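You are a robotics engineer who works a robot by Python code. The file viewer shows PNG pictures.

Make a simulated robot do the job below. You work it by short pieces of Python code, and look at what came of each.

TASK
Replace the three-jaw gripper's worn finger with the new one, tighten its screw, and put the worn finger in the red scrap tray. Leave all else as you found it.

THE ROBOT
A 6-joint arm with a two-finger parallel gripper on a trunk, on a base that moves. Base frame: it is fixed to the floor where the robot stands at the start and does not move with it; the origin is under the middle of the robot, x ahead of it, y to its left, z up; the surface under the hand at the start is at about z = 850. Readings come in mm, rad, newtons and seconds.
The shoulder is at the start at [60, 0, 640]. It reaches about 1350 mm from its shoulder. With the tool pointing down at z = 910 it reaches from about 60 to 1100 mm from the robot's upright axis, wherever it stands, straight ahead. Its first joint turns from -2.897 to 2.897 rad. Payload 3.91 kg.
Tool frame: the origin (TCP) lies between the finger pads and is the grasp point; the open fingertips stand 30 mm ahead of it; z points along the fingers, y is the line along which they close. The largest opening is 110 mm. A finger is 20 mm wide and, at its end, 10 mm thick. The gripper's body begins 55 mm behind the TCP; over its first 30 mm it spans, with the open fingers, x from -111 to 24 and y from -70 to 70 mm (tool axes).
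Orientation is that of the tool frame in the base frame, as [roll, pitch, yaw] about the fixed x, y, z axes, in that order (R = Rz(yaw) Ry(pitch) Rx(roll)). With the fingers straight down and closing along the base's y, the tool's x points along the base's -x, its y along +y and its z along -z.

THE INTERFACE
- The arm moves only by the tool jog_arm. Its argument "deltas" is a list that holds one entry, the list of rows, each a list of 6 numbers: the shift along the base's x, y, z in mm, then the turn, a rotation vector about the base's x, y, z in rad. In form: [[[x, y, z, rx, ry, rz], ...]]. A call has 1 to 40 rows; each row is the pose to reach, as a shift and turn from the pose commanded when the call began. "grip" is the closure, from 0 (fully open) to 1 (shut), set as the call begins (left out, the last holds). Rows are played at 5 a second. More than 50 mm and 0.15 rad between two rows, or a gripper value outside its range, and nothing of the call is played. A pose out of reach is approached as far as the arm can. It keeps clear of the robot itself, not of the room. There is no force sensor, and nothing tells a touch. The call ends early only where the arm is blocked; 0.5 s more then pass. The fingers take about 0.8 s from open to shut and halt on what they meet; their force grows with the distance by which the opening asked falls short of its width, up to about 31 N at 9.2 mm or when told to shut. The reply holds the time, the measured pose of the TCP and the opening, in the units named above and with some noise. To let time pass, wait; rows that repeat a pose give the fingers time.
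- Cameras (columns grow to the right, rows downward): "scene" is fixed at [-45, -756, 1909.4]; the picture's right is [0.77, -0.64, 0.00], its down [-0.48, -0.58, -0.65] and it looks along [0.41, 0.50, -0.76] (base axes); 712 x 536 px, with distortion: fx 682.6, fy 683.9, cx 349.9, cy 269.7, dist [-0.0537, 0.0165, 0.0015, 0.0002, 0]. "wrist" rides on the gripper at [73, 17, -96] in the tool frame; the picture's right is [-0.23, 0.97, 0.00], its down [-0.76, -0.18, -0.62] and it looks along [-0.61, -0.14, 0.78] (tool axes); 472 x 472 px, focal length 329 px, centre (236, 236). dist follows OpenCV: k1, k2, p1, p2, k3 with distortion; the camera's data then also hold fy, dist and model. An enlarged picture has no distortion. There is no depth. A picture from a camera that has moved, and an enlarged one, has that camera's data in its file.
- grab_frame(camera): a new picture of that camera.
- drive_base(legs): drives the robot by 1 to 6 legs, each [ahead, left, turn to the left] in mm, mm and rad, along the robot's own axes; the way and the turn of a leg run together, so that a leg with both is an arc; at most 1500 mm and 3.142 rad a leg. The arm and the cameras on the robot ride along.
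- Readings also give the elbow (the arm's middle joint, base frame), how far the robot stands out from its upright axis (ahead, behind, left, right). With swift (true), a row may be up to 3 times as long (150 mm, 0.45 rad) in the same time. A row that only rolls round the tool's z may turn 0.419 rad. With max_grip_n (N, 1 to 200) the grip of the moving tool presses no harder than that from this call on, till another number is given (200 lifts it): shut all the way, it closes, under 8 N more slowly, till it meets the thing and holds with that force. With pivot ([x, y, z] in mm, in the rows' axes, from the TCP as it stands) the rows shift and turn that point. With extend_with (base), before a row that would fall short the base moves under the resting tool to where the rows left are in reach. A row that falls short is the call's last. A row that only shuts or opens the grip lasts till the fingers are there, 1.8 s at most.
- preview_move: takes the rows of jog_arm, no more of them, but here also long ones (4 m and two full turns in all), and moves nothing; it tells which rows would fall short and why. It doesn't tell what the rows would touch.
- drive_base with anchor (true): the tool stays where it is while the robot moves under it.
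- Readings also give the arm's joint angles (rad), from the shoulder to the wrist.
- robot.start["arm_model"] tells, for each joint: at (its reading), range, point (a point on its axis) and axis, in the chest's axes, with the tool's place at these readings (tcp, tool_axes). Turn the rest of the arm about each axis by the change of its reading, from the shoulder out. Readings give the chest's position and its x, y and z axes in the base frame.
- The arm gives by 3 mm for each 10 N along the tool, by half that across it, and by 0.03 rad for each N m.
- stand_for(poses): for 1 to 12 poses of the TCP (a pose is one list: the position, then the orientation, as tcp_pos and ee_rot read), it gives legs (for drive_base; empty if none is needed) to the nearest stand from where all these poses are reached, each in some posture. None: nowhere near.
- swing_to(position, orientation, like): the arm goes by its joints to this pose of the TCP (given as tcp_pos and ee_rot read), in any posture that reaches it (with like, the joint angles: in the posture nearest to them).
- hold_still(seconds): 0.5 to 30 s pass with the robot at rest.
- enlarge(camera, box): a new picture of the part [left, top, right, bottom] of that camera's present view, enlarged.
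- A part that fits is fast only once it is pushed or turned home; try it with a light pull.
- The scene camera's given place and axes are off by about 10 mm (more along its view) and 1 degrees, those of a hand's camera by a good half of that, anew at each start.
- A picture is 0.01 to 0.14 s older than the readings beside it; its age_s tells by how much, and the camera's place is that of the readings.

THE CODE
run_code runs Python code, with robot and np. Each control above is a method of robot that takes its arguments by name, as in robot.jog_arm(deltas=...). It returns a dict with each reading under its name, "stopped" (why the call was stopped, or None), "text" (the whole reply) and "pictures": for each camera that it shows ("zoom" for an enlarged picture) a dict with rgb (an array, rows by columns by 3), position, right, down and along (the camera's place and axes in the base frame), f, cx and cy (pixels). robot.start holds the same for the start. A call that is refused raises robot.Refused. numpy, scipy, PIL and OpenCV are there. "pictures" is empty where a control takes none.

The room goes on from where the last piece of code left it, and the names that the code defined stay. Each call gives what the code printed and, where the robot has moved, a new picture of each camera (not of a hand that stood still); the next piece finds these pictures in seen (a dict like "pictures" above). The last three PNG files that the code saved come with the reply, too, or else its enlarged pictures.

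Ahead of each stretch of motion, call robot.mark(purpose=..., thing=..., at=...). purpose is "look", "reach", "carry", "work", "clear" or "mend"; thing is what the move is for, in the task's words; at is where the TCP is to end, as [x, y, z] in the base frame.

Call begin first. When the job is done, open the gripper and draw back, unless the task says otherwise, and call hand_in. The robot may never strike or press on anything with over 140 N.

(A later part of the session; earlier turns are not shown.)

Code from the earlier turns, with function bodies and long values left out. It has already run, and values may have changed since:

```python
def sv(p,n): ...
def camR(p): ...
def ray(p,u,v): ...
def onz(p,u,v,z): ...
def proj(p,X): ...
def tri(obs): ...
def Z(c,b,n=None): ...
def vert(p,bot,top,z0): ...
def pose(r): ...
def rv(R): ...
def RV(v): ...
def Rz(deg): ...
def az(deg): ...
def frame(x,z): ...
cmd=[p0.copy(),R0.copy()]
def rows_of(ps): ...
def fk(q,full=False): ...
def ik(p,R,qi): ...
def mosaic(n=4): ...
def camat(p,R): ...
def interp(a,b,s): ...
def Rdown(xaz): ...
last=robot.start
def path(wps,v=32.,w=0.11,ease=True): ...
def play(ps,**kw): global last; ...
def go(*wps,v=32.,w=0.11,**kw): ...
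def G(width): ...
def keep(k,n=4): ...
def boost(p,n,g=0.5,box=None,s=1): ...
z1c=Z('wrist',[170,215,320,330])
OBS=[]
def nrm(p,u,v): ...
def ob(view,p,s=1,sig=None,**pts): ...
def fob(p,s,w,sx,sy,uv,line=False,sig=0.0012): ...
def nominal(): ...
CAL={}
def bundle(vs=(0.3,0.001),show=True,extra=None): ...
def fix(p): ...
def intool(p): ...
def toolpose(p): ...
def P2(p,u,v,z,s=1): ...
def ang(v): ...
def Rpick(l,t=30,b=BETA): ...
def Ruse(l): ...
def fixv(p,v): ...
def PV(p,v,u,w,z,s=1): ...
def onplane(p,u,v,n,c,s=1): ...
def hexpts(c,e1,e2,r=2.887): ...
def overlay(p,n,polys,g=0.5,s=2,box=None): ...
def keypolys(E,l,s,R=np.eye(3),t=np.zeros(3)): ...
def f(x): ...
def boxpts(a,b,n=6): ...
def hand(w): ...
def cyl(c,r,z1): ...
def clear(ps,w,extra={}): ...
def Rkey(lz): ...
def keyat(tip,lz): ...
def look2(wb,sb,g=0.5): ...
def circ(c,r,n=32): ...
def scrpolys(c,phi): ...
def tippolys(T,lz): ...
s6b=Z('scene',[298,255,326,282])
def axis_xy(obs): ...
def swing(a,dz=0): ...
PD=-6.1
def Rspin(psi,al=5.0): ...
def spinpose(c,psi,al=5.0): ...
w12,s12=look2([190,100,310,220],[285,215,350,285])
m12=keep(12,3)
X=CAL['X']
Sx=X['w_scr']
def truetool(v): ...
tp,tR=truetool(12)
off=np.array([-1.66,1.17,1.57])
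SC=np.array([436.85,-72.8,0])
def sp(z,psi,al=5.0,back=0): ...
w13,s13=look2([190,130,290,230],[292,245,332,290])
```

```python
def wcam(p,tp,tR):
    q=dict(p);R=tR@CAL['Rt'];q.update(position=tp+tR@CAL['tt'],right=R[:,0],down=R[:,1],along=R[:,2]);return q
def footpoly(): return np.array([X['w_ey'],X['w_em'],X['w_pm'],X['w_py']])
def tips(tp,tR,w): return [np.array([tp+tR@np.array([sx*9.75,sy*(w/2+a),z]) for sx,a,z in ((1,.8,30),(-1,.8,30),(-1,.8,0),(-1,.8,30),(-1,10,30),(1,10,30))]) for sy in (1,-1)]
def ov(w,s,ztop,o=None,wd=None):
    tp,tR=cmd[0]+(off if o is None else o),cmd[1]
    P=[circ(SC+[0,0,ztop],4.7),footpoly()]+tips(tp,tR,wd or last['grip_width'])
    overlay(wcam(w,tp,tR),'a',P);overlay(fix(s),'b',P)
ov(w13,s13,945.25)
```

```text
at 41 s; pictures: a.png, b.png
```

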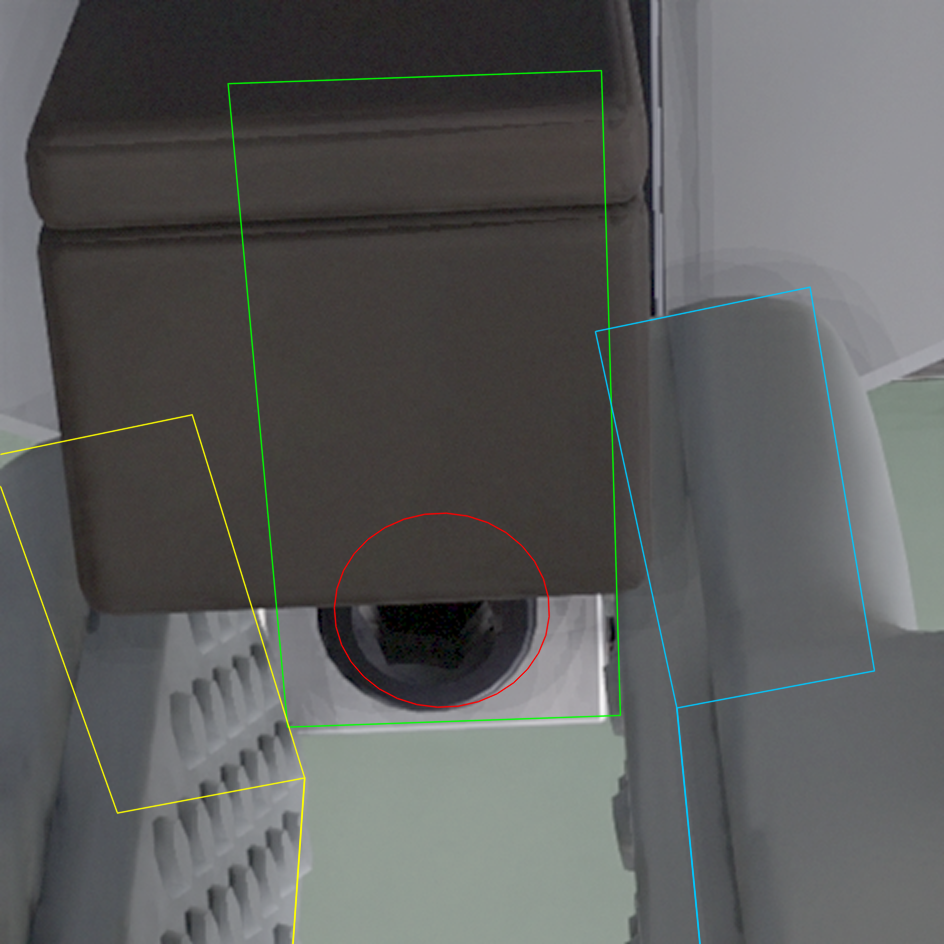

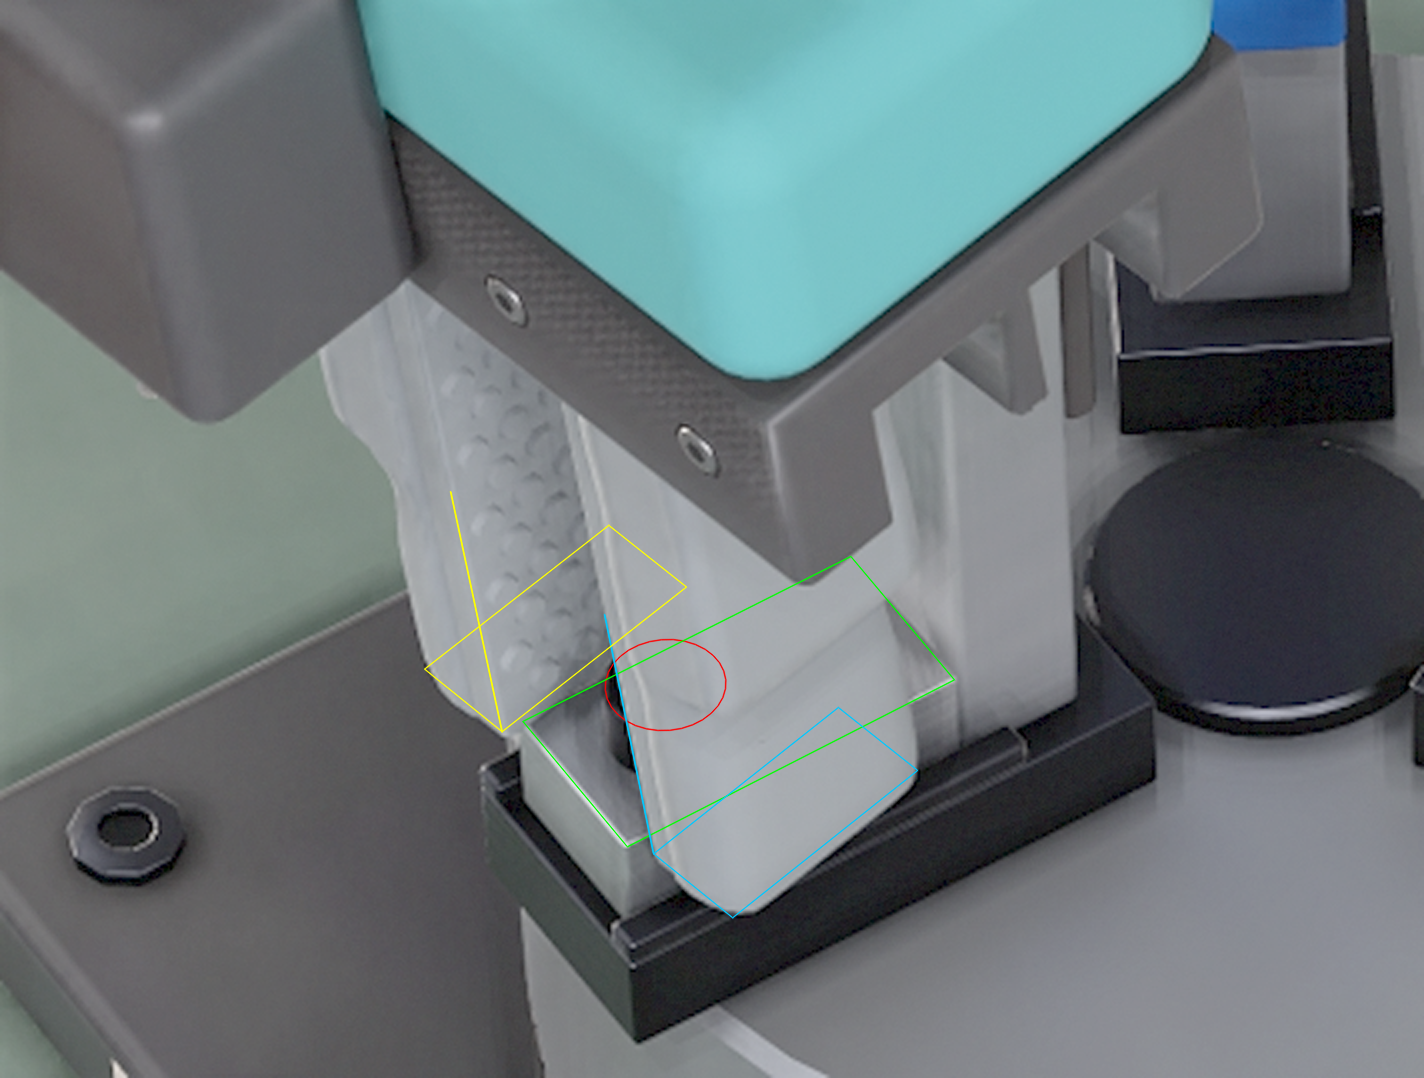

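```python
off=np.array([-1.6,0.5,1.5])
robot.mark(purpose='work',thing="worn finger's screw",at=list(sp(943,4)[0]))
play([sp(943,4)]*2,grip=G(3))
w14,s14=look2([205,160,265,220],[292,245,332,290]);boost(w14,'c',0.4,s=2)
play([sp(943+a/360,4+a) for a in (8,25,45,65,82,90)])
w15,s15=look2([205,160,265,220],[292,245,332,290],g=0.4)
```

```text
t 41.9 cmd [436.  -73.  969.4] err [-2.2 -0.2  1.8] rot [ 1. -2. -0.] w 8.8 
off [-2.1   0.8   1.86] [-0.1 -1.4  1.2]
t 43.8 cmd [436.  -73.  969.6] err [-1.9 -0.2  1.7] rot [-1.  4.  6.] w 8.3 
off [-0.99 -0.34  2.01] [-2.8  4.   3.3]
at 44 s; pictures: scene, wrist, c.png, a.png, b.png
```

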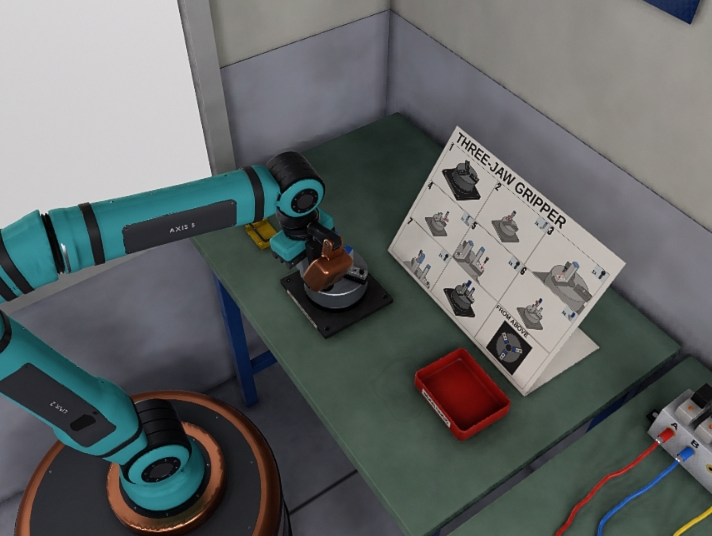

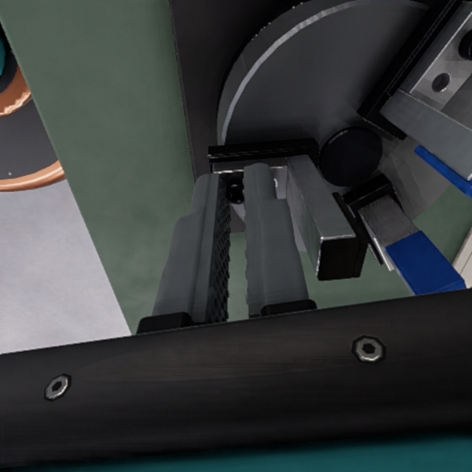

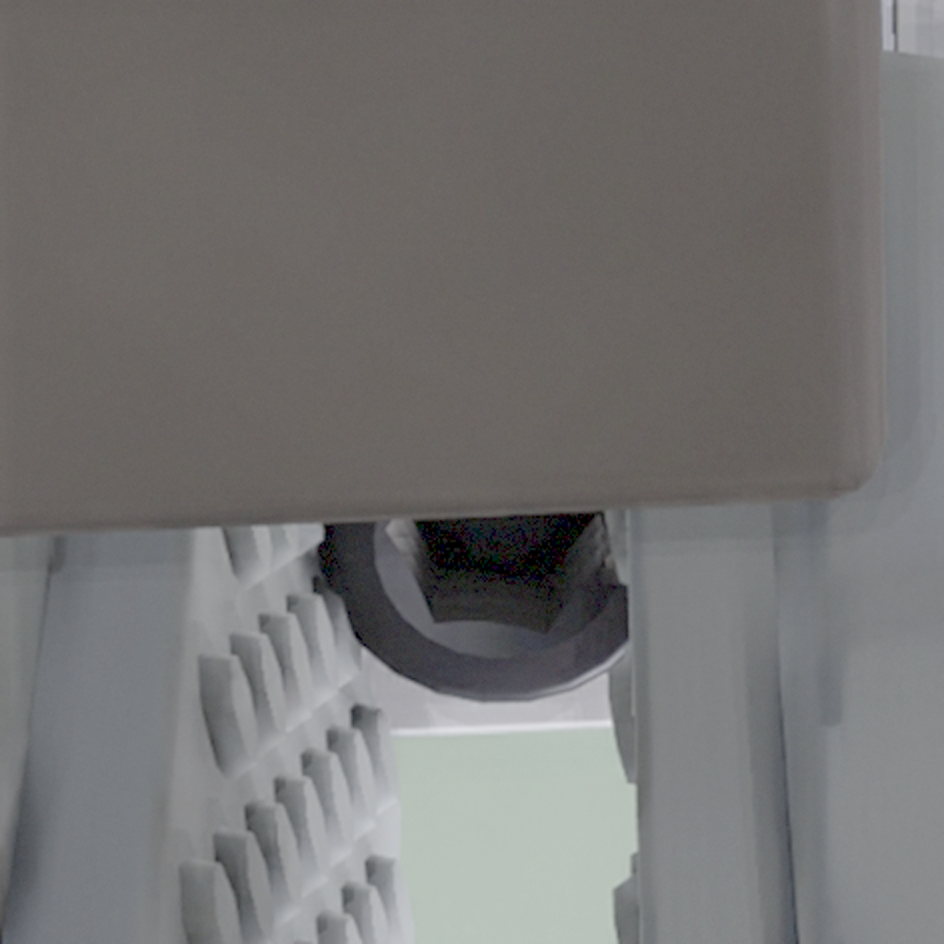

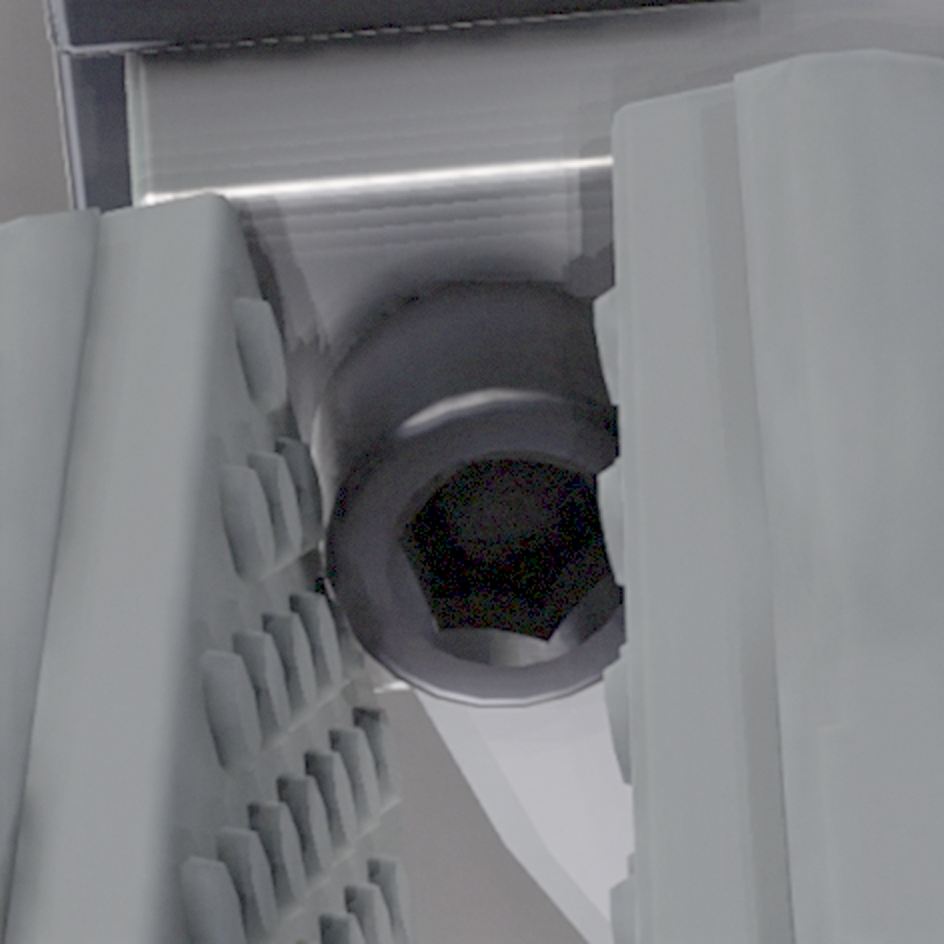

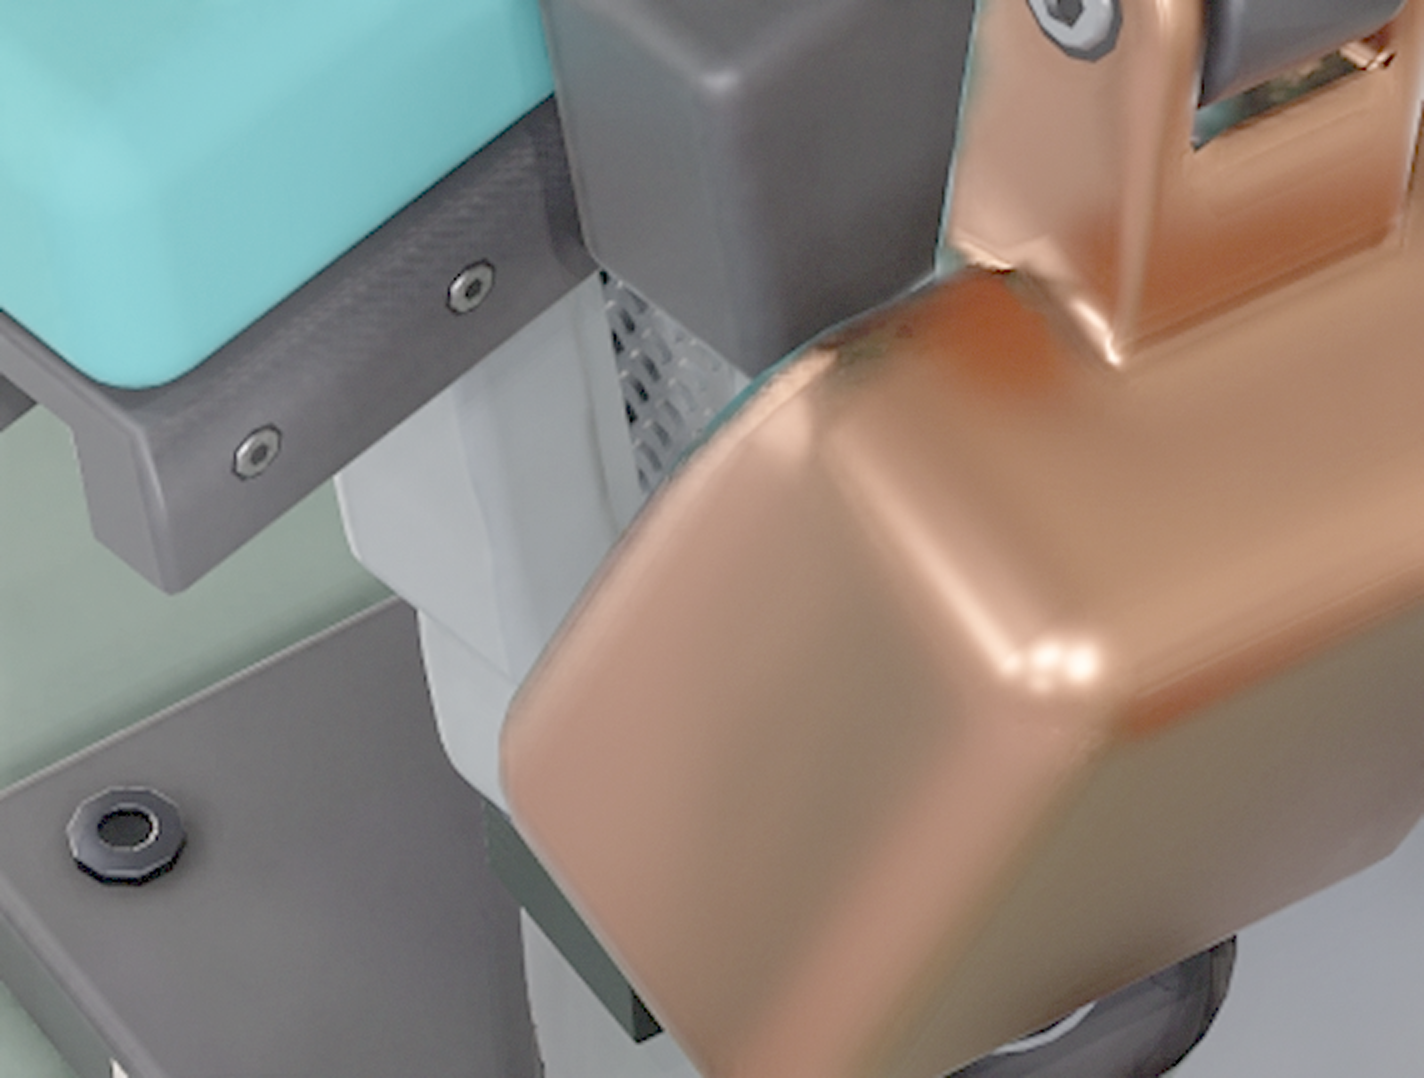

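```python
def ramp(a,b,step=22.):
    n=int(np.ceil(abs(b-a)/step))+1;v=np.ones(n);v[0]=v[-1]=.5;return a+(b-a)*np.cumsum(v)/v.sum()
play([sp(943+(a-4)/360,a) for a in ramp(94,334)])
w16,s16=look2([205,160,265,220],[292,245,332,290],g=0.4);print(last['joint angles'])
```

```text
t 46.8 cmd [436.  -73.  970.3] err [-2.1  0.3  1.5] rot [-7.  0. -4.] w 8.2 
off [-1.5   2.22  0.83] [-3.3  2.2 -3. ]
[0.194, -0.398, 0.0, 2.103, 0.003, 1.347, -2.88]
at 47 s; pictures: scene, wrist, a.png, b.png
```

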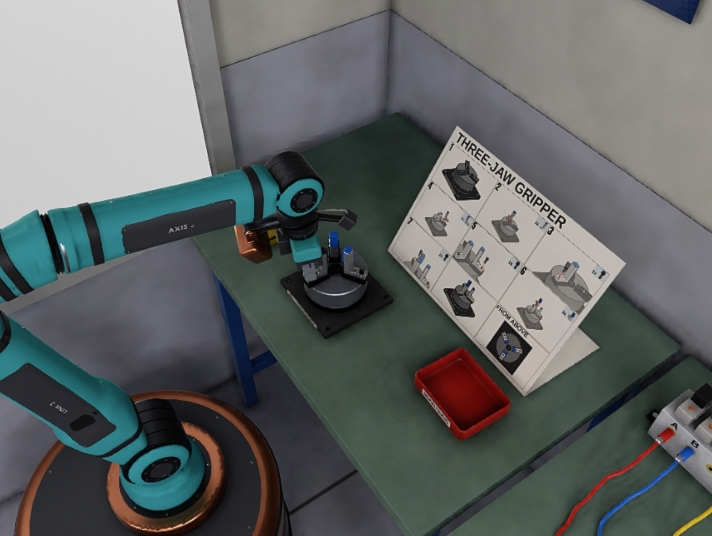

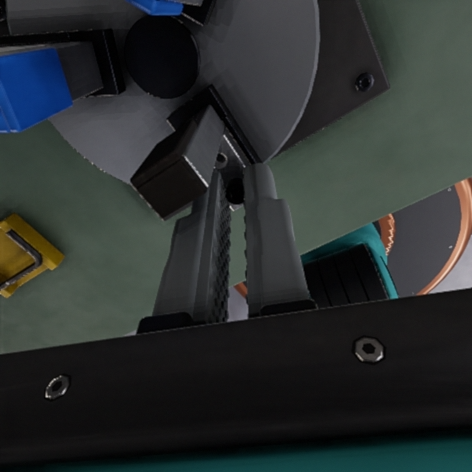

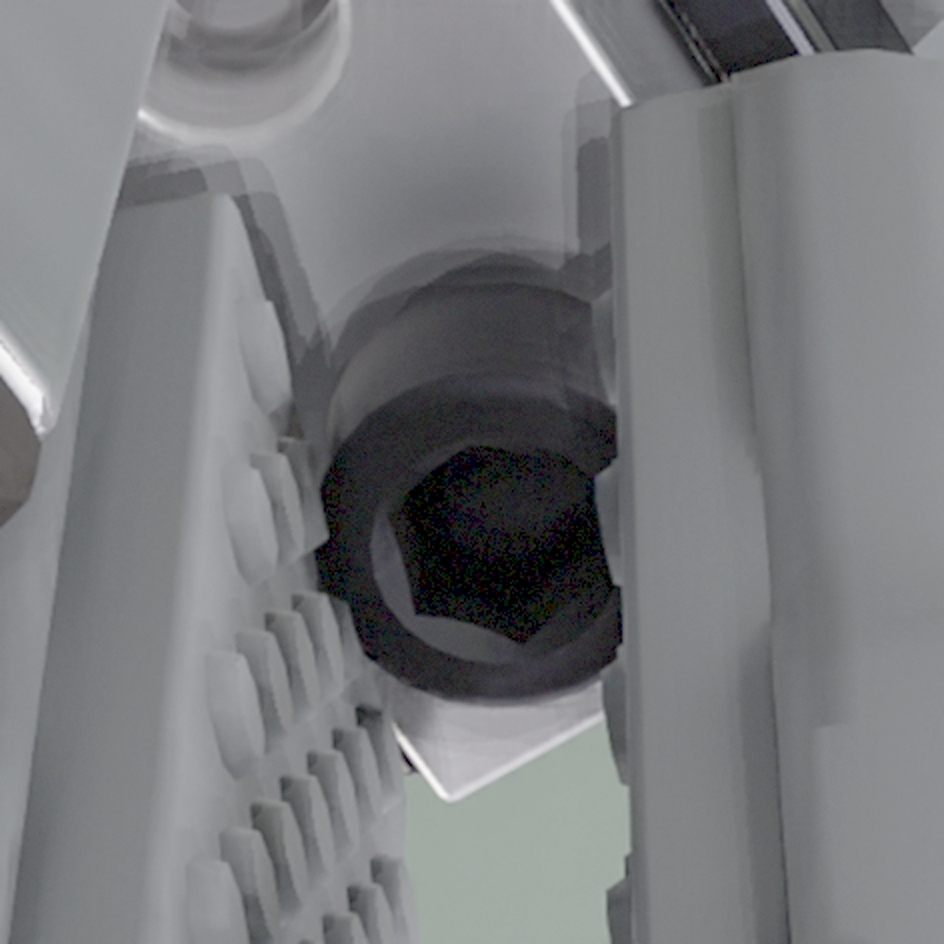

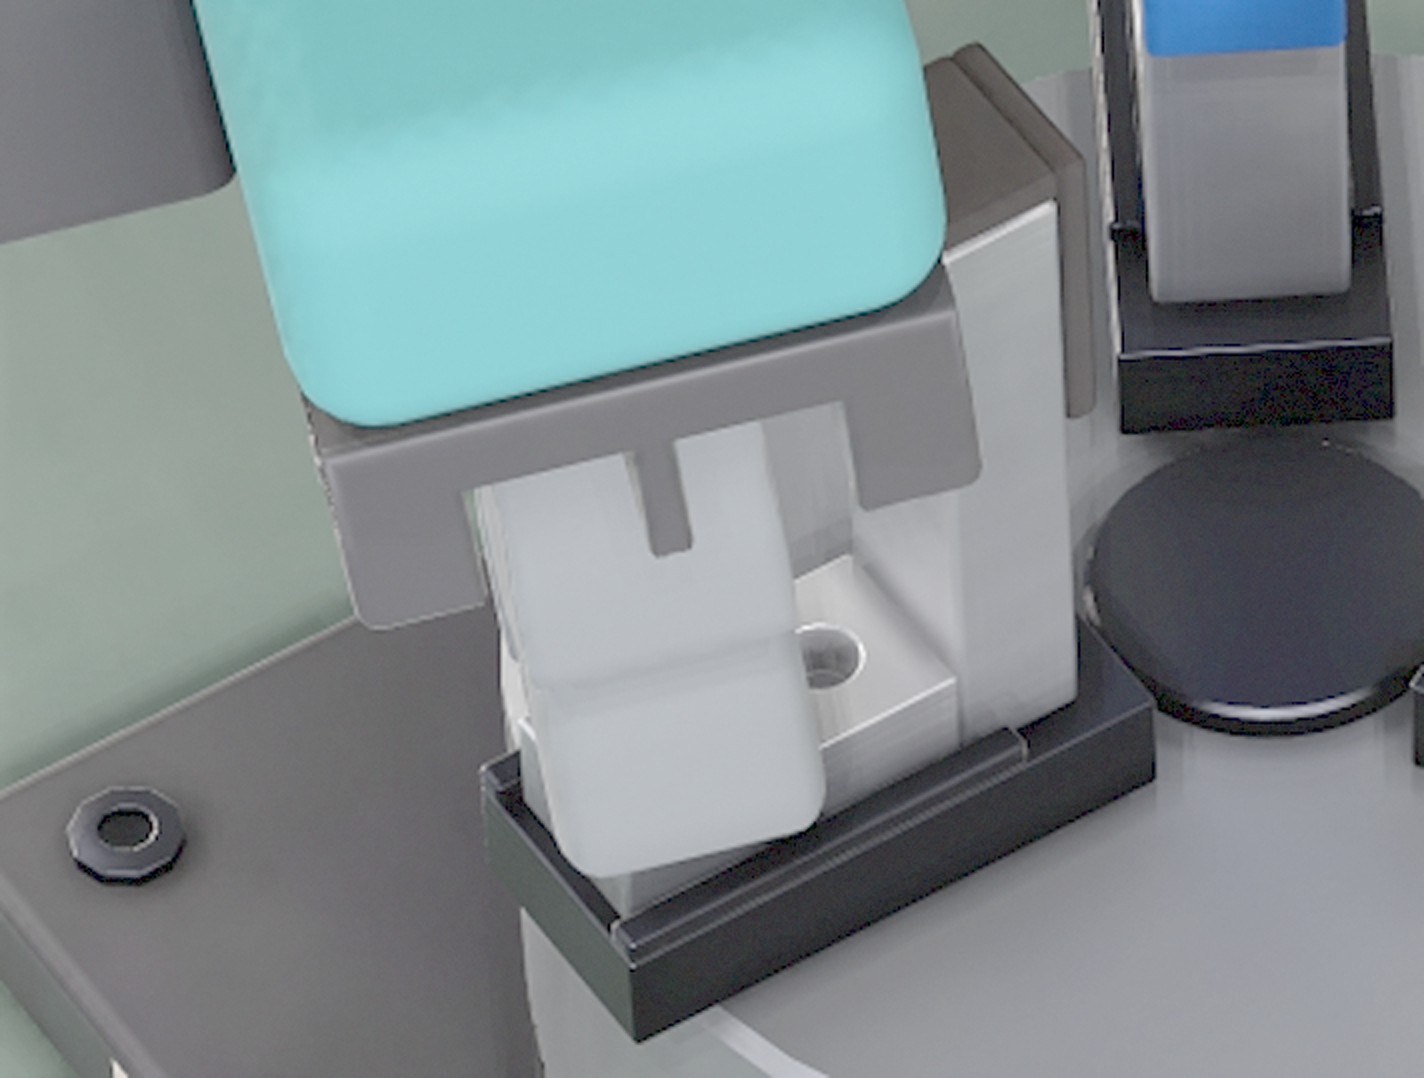

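```python
def rewind(z0,z1,a0,a1,wd=15):
    A_=np.r_[a0,ramp(a0,a1,23.)];ps=[]
    for a in A_:
        e=min(abs(a-a0),abs(a-a1));u=(a-a0)/(a1-a0)
        ps.append(sp(z0+(z1-z0)*u+7*min(1,(e/22)**.6),a,back=5*min(1,e/34)))
    play([ps[0]]+ps[1:]+[ps[-1]],grip=G(wd))
def stroke(z,a0,a1,pitch=1.0,wd=3):
    play([sp(z,a0)]*2+[sp(z+(a-a0)/360*pitch,a) for a in ramp(a0,a1,23.)],grip=G(wd));return z+(a1-a0)/360*pitch
zg=943.9
rewind(zg,zg-0.2,334,4);zg=stroke(zg-0.2,4,334)
w17,s17=look2([205,160,265,220],[292,245,332,290],g=0.4)
```

```text
Traceback (most recent call last):
  File "code43", line 11, in <module>
    rewind(zg,zg-0.2,334,4);zg=stroke(zg-0.2,4,334)
    ~~~~~~^^^^^^^^^^^^^^^^^
  File "code43", line 7, in rewind
    play([ps[0]]+ps[1:]+[ps[-1]],grip=G(wd))
    ~~~~^^^^^^^^^^^^^^^^^^^^^^^^^^^^^^^^^^^^
  File "code11", line 21, in play
    r=robot.jog_arm(deltas=[rows_of(ch)],**kw);last=r
Refused: row 2 steps farther than a row can; nothing moved
at 47 s; pictures: scene, wrist
```

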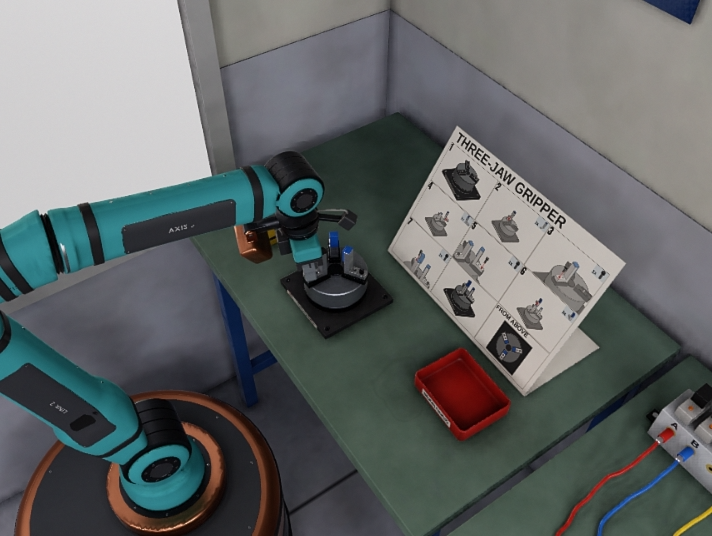

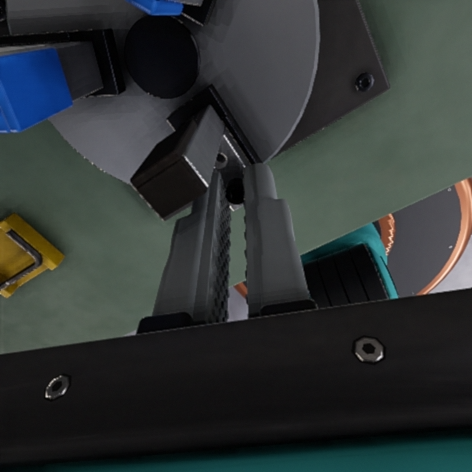

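```python
def rewind(z0,z1,a0,a1,wd=15):
    sg=np.sign(a1-a0);zt=max(z0,z1)+6.5
    play([(cmd[0],cmd[1])],grip=G(wd))
    ps=[sp(z0+3.5,a0+sg*4,back=1),sp(zt,a0+sg*12,back=5)]+[sp(zt,a,back=5) for a in ramp(a0+sg*12,a1-sg*12,23.5)]+[sp(z1+3.5,a1-sg*4,back=1),sp(z1,a1)]
    play(ps)
def stroke(z,a0,a1,pitch=1.0,wd=3):
    play([sp(z,a0)],grip=G(wd))
    play([sp(z+(a-a0)/360*pitch,a) for a in ramp(a0,a1,23.)]);return z+(a1-a0)/360*pitch
zg=943.9
rewind(zg,zg-0.2,334,4);zg=stroke(zg-0.2,4,334)
w17,s17=look2([205,160,265,220],[292,245,332,290],g=0.4)
```

```text
t 47.3 cmd [436.  -73.  970.3] err [-2.6  0.   1.5] rot [-6.  2. -4.] w 14.7 
t 51.8 cmd [436.  -73.  970.1] err [-2.2  0.8  1.7] rot [-2. -0.  2.] w 14.7 
t 52.3 cmd [436.  -73.  970.1] err [-2.4  0.1  1.7] rot [-4. -0.  0.] w 9.1 
t 56.2 cmd [436. -73. 971.] err [-2.   0.1  1.2] rot [ 1.  3. -1.] w 9.0 
off [-2.34  1.57  0.11] [-0.1  4.9  0.5]
at 56 s; pictures: scene, wrist, a.png, b.png
```

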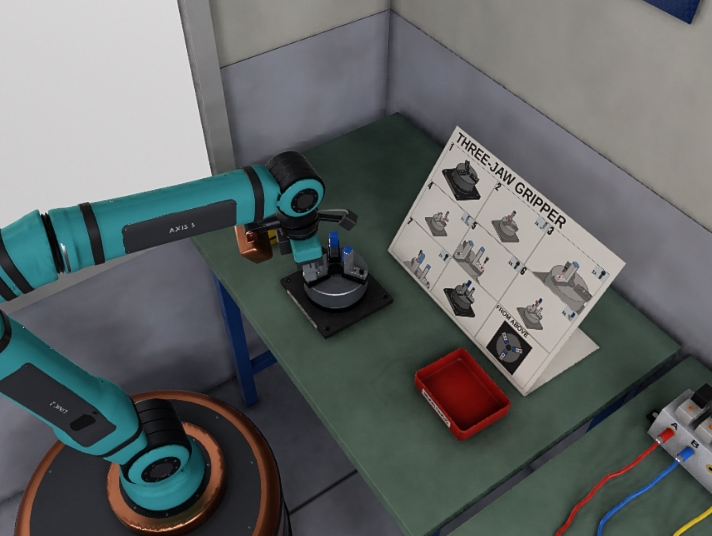

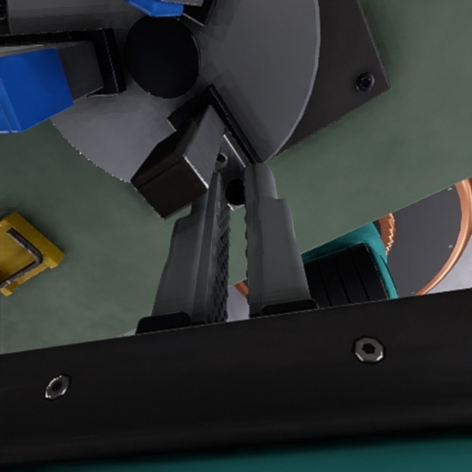

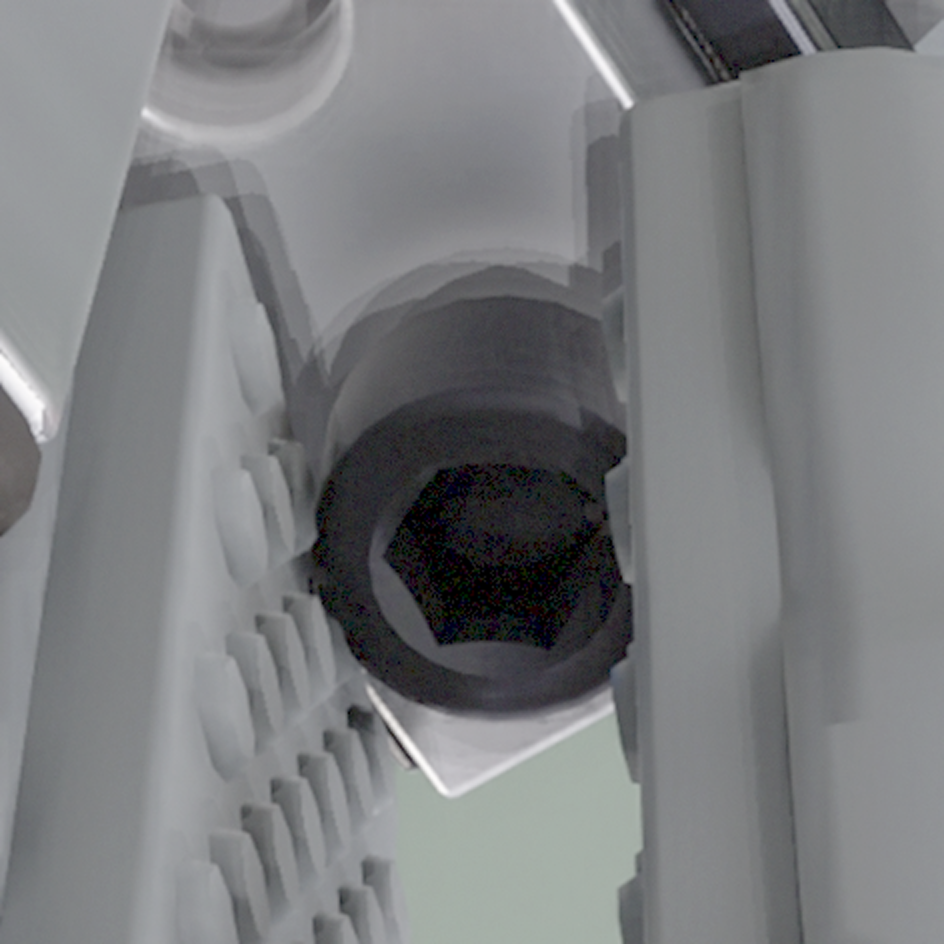

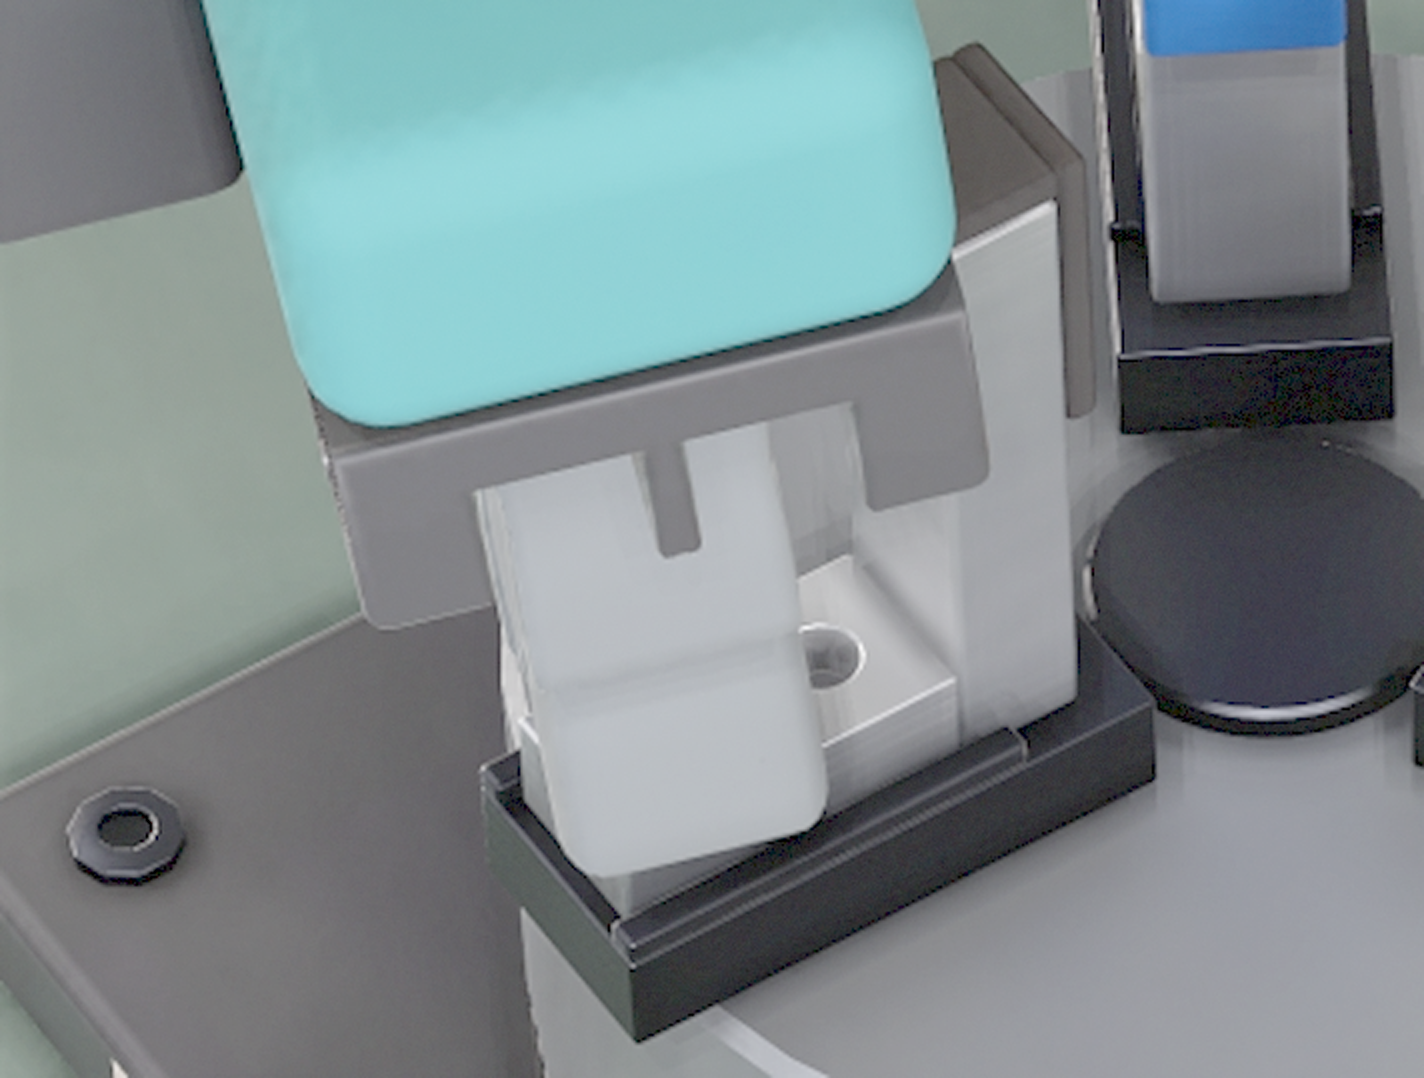

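```python
def stroke(z,a0,a1,pitch=1.0,wd=3,pull=0):
    play([sp(z,a0)],grip=G(wd));A_=ramp(a0,a1,23.)
    play([sp(z+(a-a0)/360*pitch+pull*max(0,1-(len(A_)-1-i)/5),a) for i,a in enumerate(A_)]);return z+(a1-a0)/360*pitch
rewind(zg,zg-0.3,334,4);zg=stroke(zg-0.3,4,334,pull=1.5)
w18=Z('wrist',[205,160,265,220]);boost(w18,'a',0.4,s=2);print(zg)
```

```text
t 56.7 cmd [436. -73. 971.] err [-2.4 -0.1  1.1] rot [ 1.  3. -0.] w 15.1 
t 61.2 cmd [436.  -73.  970.7] err [-2.7  0.6  1.8] rot [-1. -0.  1.] w 15.1 
t 61.9 cmd [436.  -73.  970.7] err [-2.7  0.1  1.7] rot [-5.  1. -1.] w 8.8 
t 65.8 cmd [436.  -73.  973.1] err [-3.4 -0.1 -0.1] rot [-5.  0.  3.] w 8.8 
945.2333333333332
at 66 s; pictures: scene, wrist, a.png
```

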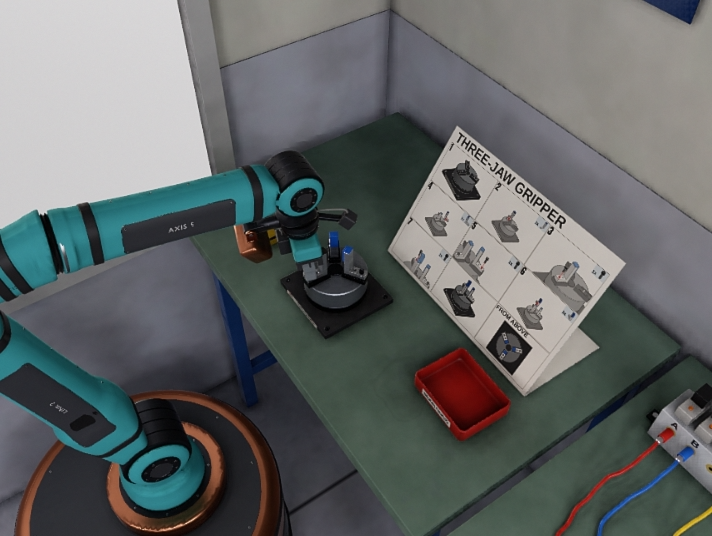

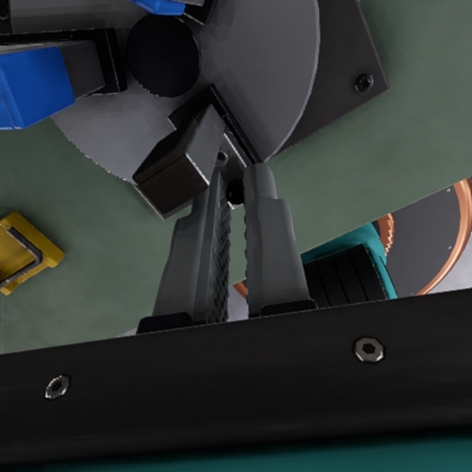

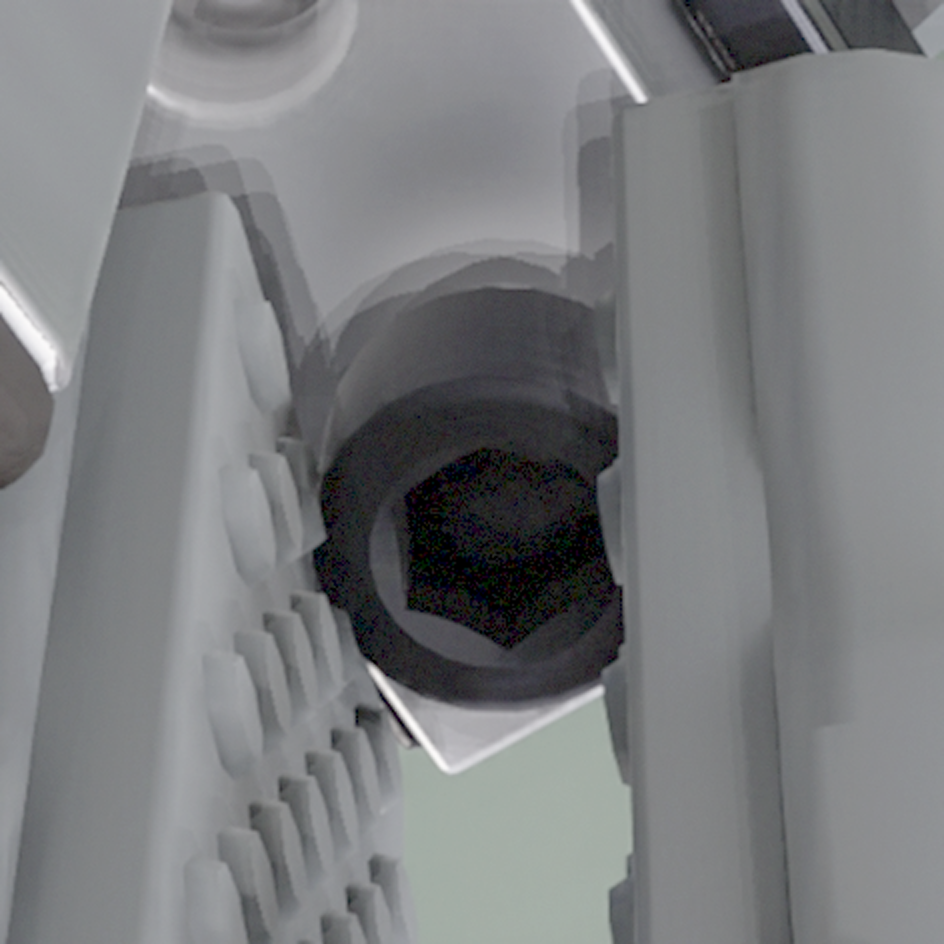

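```python
for i,n in enumerate('abc'):
    rewind(zg,zg,334,4);zg=stroke(zg,4,334,pull=1.5)
    w18=Z('wrist',[205,160,265,220]);boost(w18,n,0.4,s=2);ez=last['tcp_pos'][2]-cmd[0][2];print('stroke',i+4,zg,ez)
    if ez>0.85: break
```

```text
t 66.4 cmd [436.  -73.  973.1] err [-3.5  1.4  0.4] rot [-4.  2.  3.] w 14.6 
t 70.8 cmd [436.  -73.  971.6] err [-1.8  0.   0.1] rot [-1. -0.  0.] w 14.6 
t 71.4 cmd [436.  -73.  971.6] err [-1.6 -0.2  0.1] rot [-1. -0.  0.] w 9.2 
t 75.3 cmd [436. -73. 974.] err [-1.8  0.2 -0.8] rot [-5.  5. -4.] w 8.5 
stroke 4 946.1499999999999 -0.8434515465686445
t 76.1 cmd [436. -73. 974.] err [-1.7  1.   1.1] rot [ 6.  1. -4.] w 14.7 
t 80.5 cmd [436.  -73.  972.5] err [-2.5  1.4  0.9] rot [-2. -1. -1.] w 14.7 
t 81.1 cmd [436.  -73.  972.5] err [-2.4  1.2  0.8] rot [-2.  1. -1.] w 9.4 
t 85.0 cmd [436. -73. 975.] err [-2.6  0.4  0.6] rot [-2.  2. -1.] w 8.9 
stroke 5 947.0666666666665 0.639881786764704
t 85.7 cmd [436. -73. 975.] err [-1.8  1.5  1.3] rot [3. 1. 2.] w 14.8 
t 90.3 cmd [436.  -73.  973.5] err [-1.8  0.7  0.9] rot [-2.  1. -5.] w 14.8 
t 91.0 cmd [436.  -73.  973.5] err [-1.8  0.7  0.9] rot [-2.  1. -5.] w 9.0 
t 94.8 cmd [436.  -73.  975.9] err [-1.7 -0.6  0.8] rot [-1.  3.  3.] w 8.6 
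stroke 6 947.9833333333331 0.8232151200980979
at 95 s; pictures: scene, wrist, a.png, b.png, c.png
```

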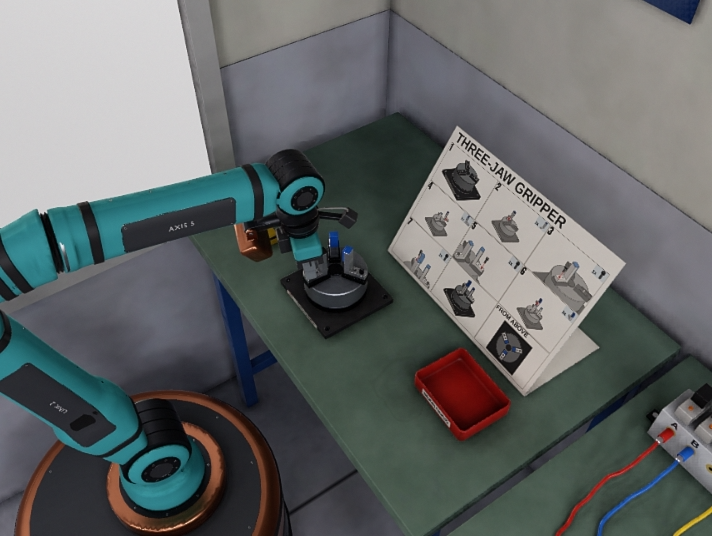

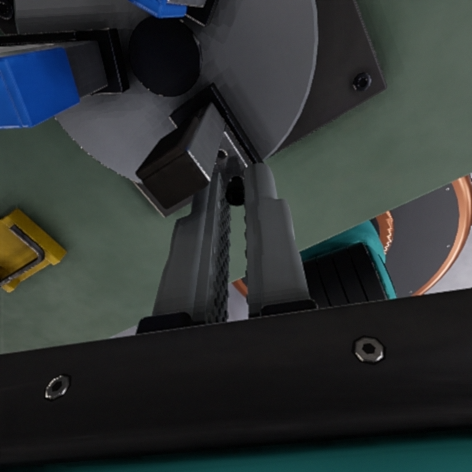

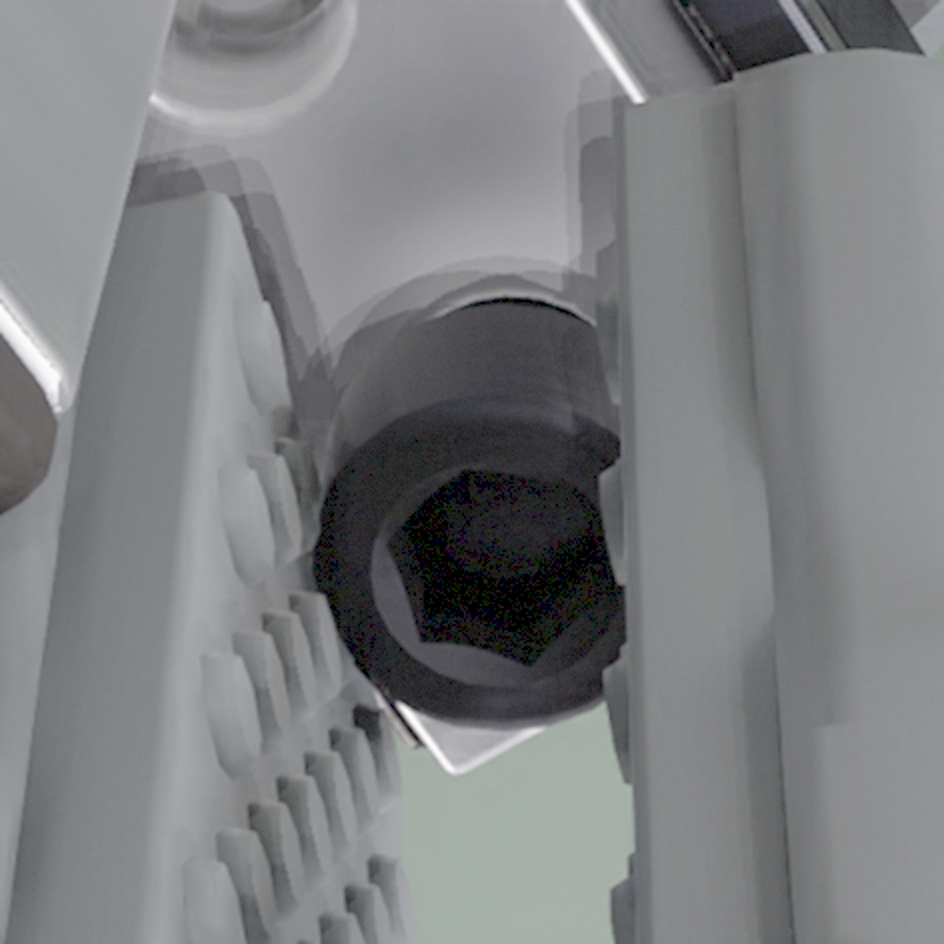

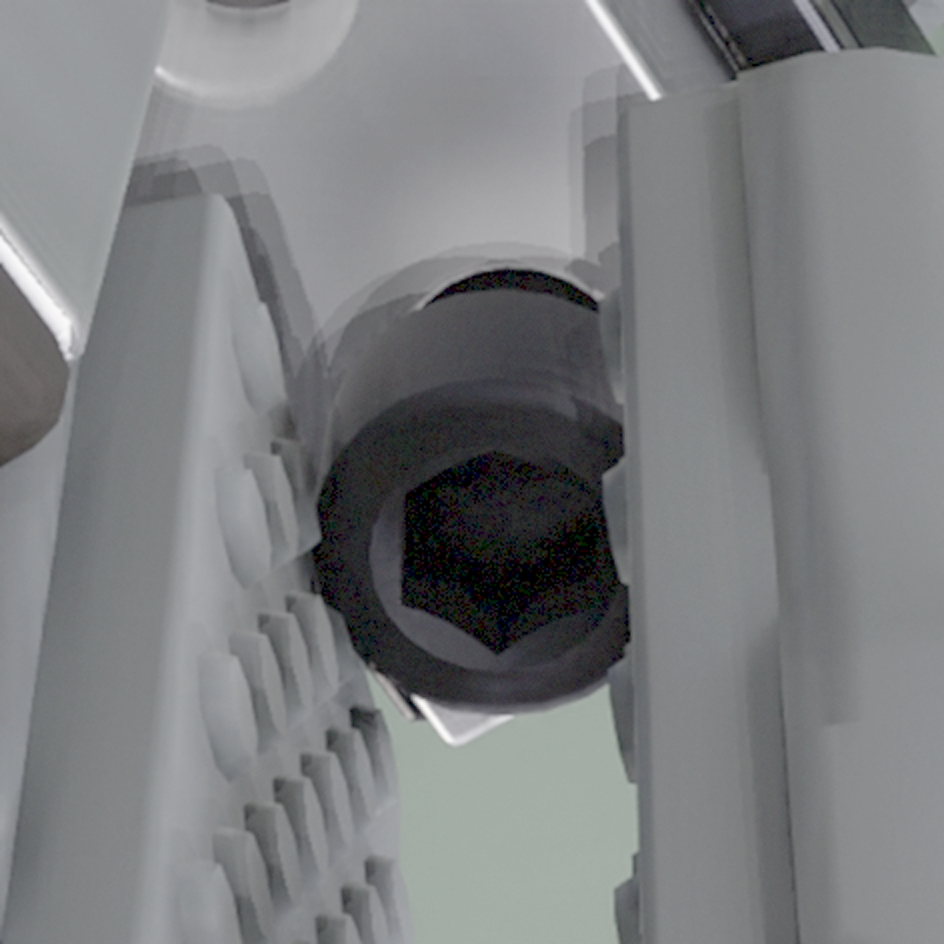

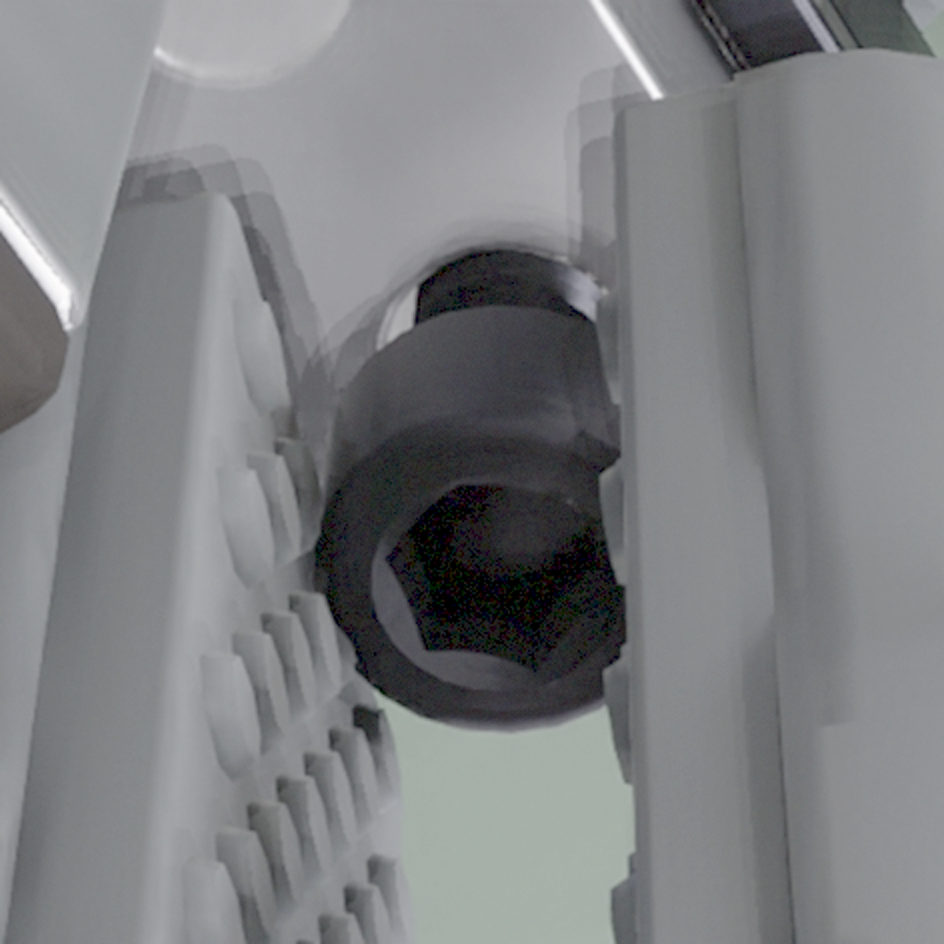

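```python
robot.mark(purpose='carry',thing='screw',at=[588,148,900])
z=zg+1.5
play([sp(z+2,334),sp(z+6,334),sp(z+11,334),sp(z+16,334),sp(z+20,332,back=2)],grip=G(1))
w19,s19=look2([195,130,275,210],[292,235,332,285],g=0.45)
```

```text
t 96.3 cmd [434.  -72.8 995.9] err [-1.9  1.3  0.6] rot [ 2. -0. -1.] w 8.6 
off [-1.61  1.42  0.22] [ 3.7 -0.  -1. ]
at 96 s; pictures: scene, wrist, a.png, b.png
```

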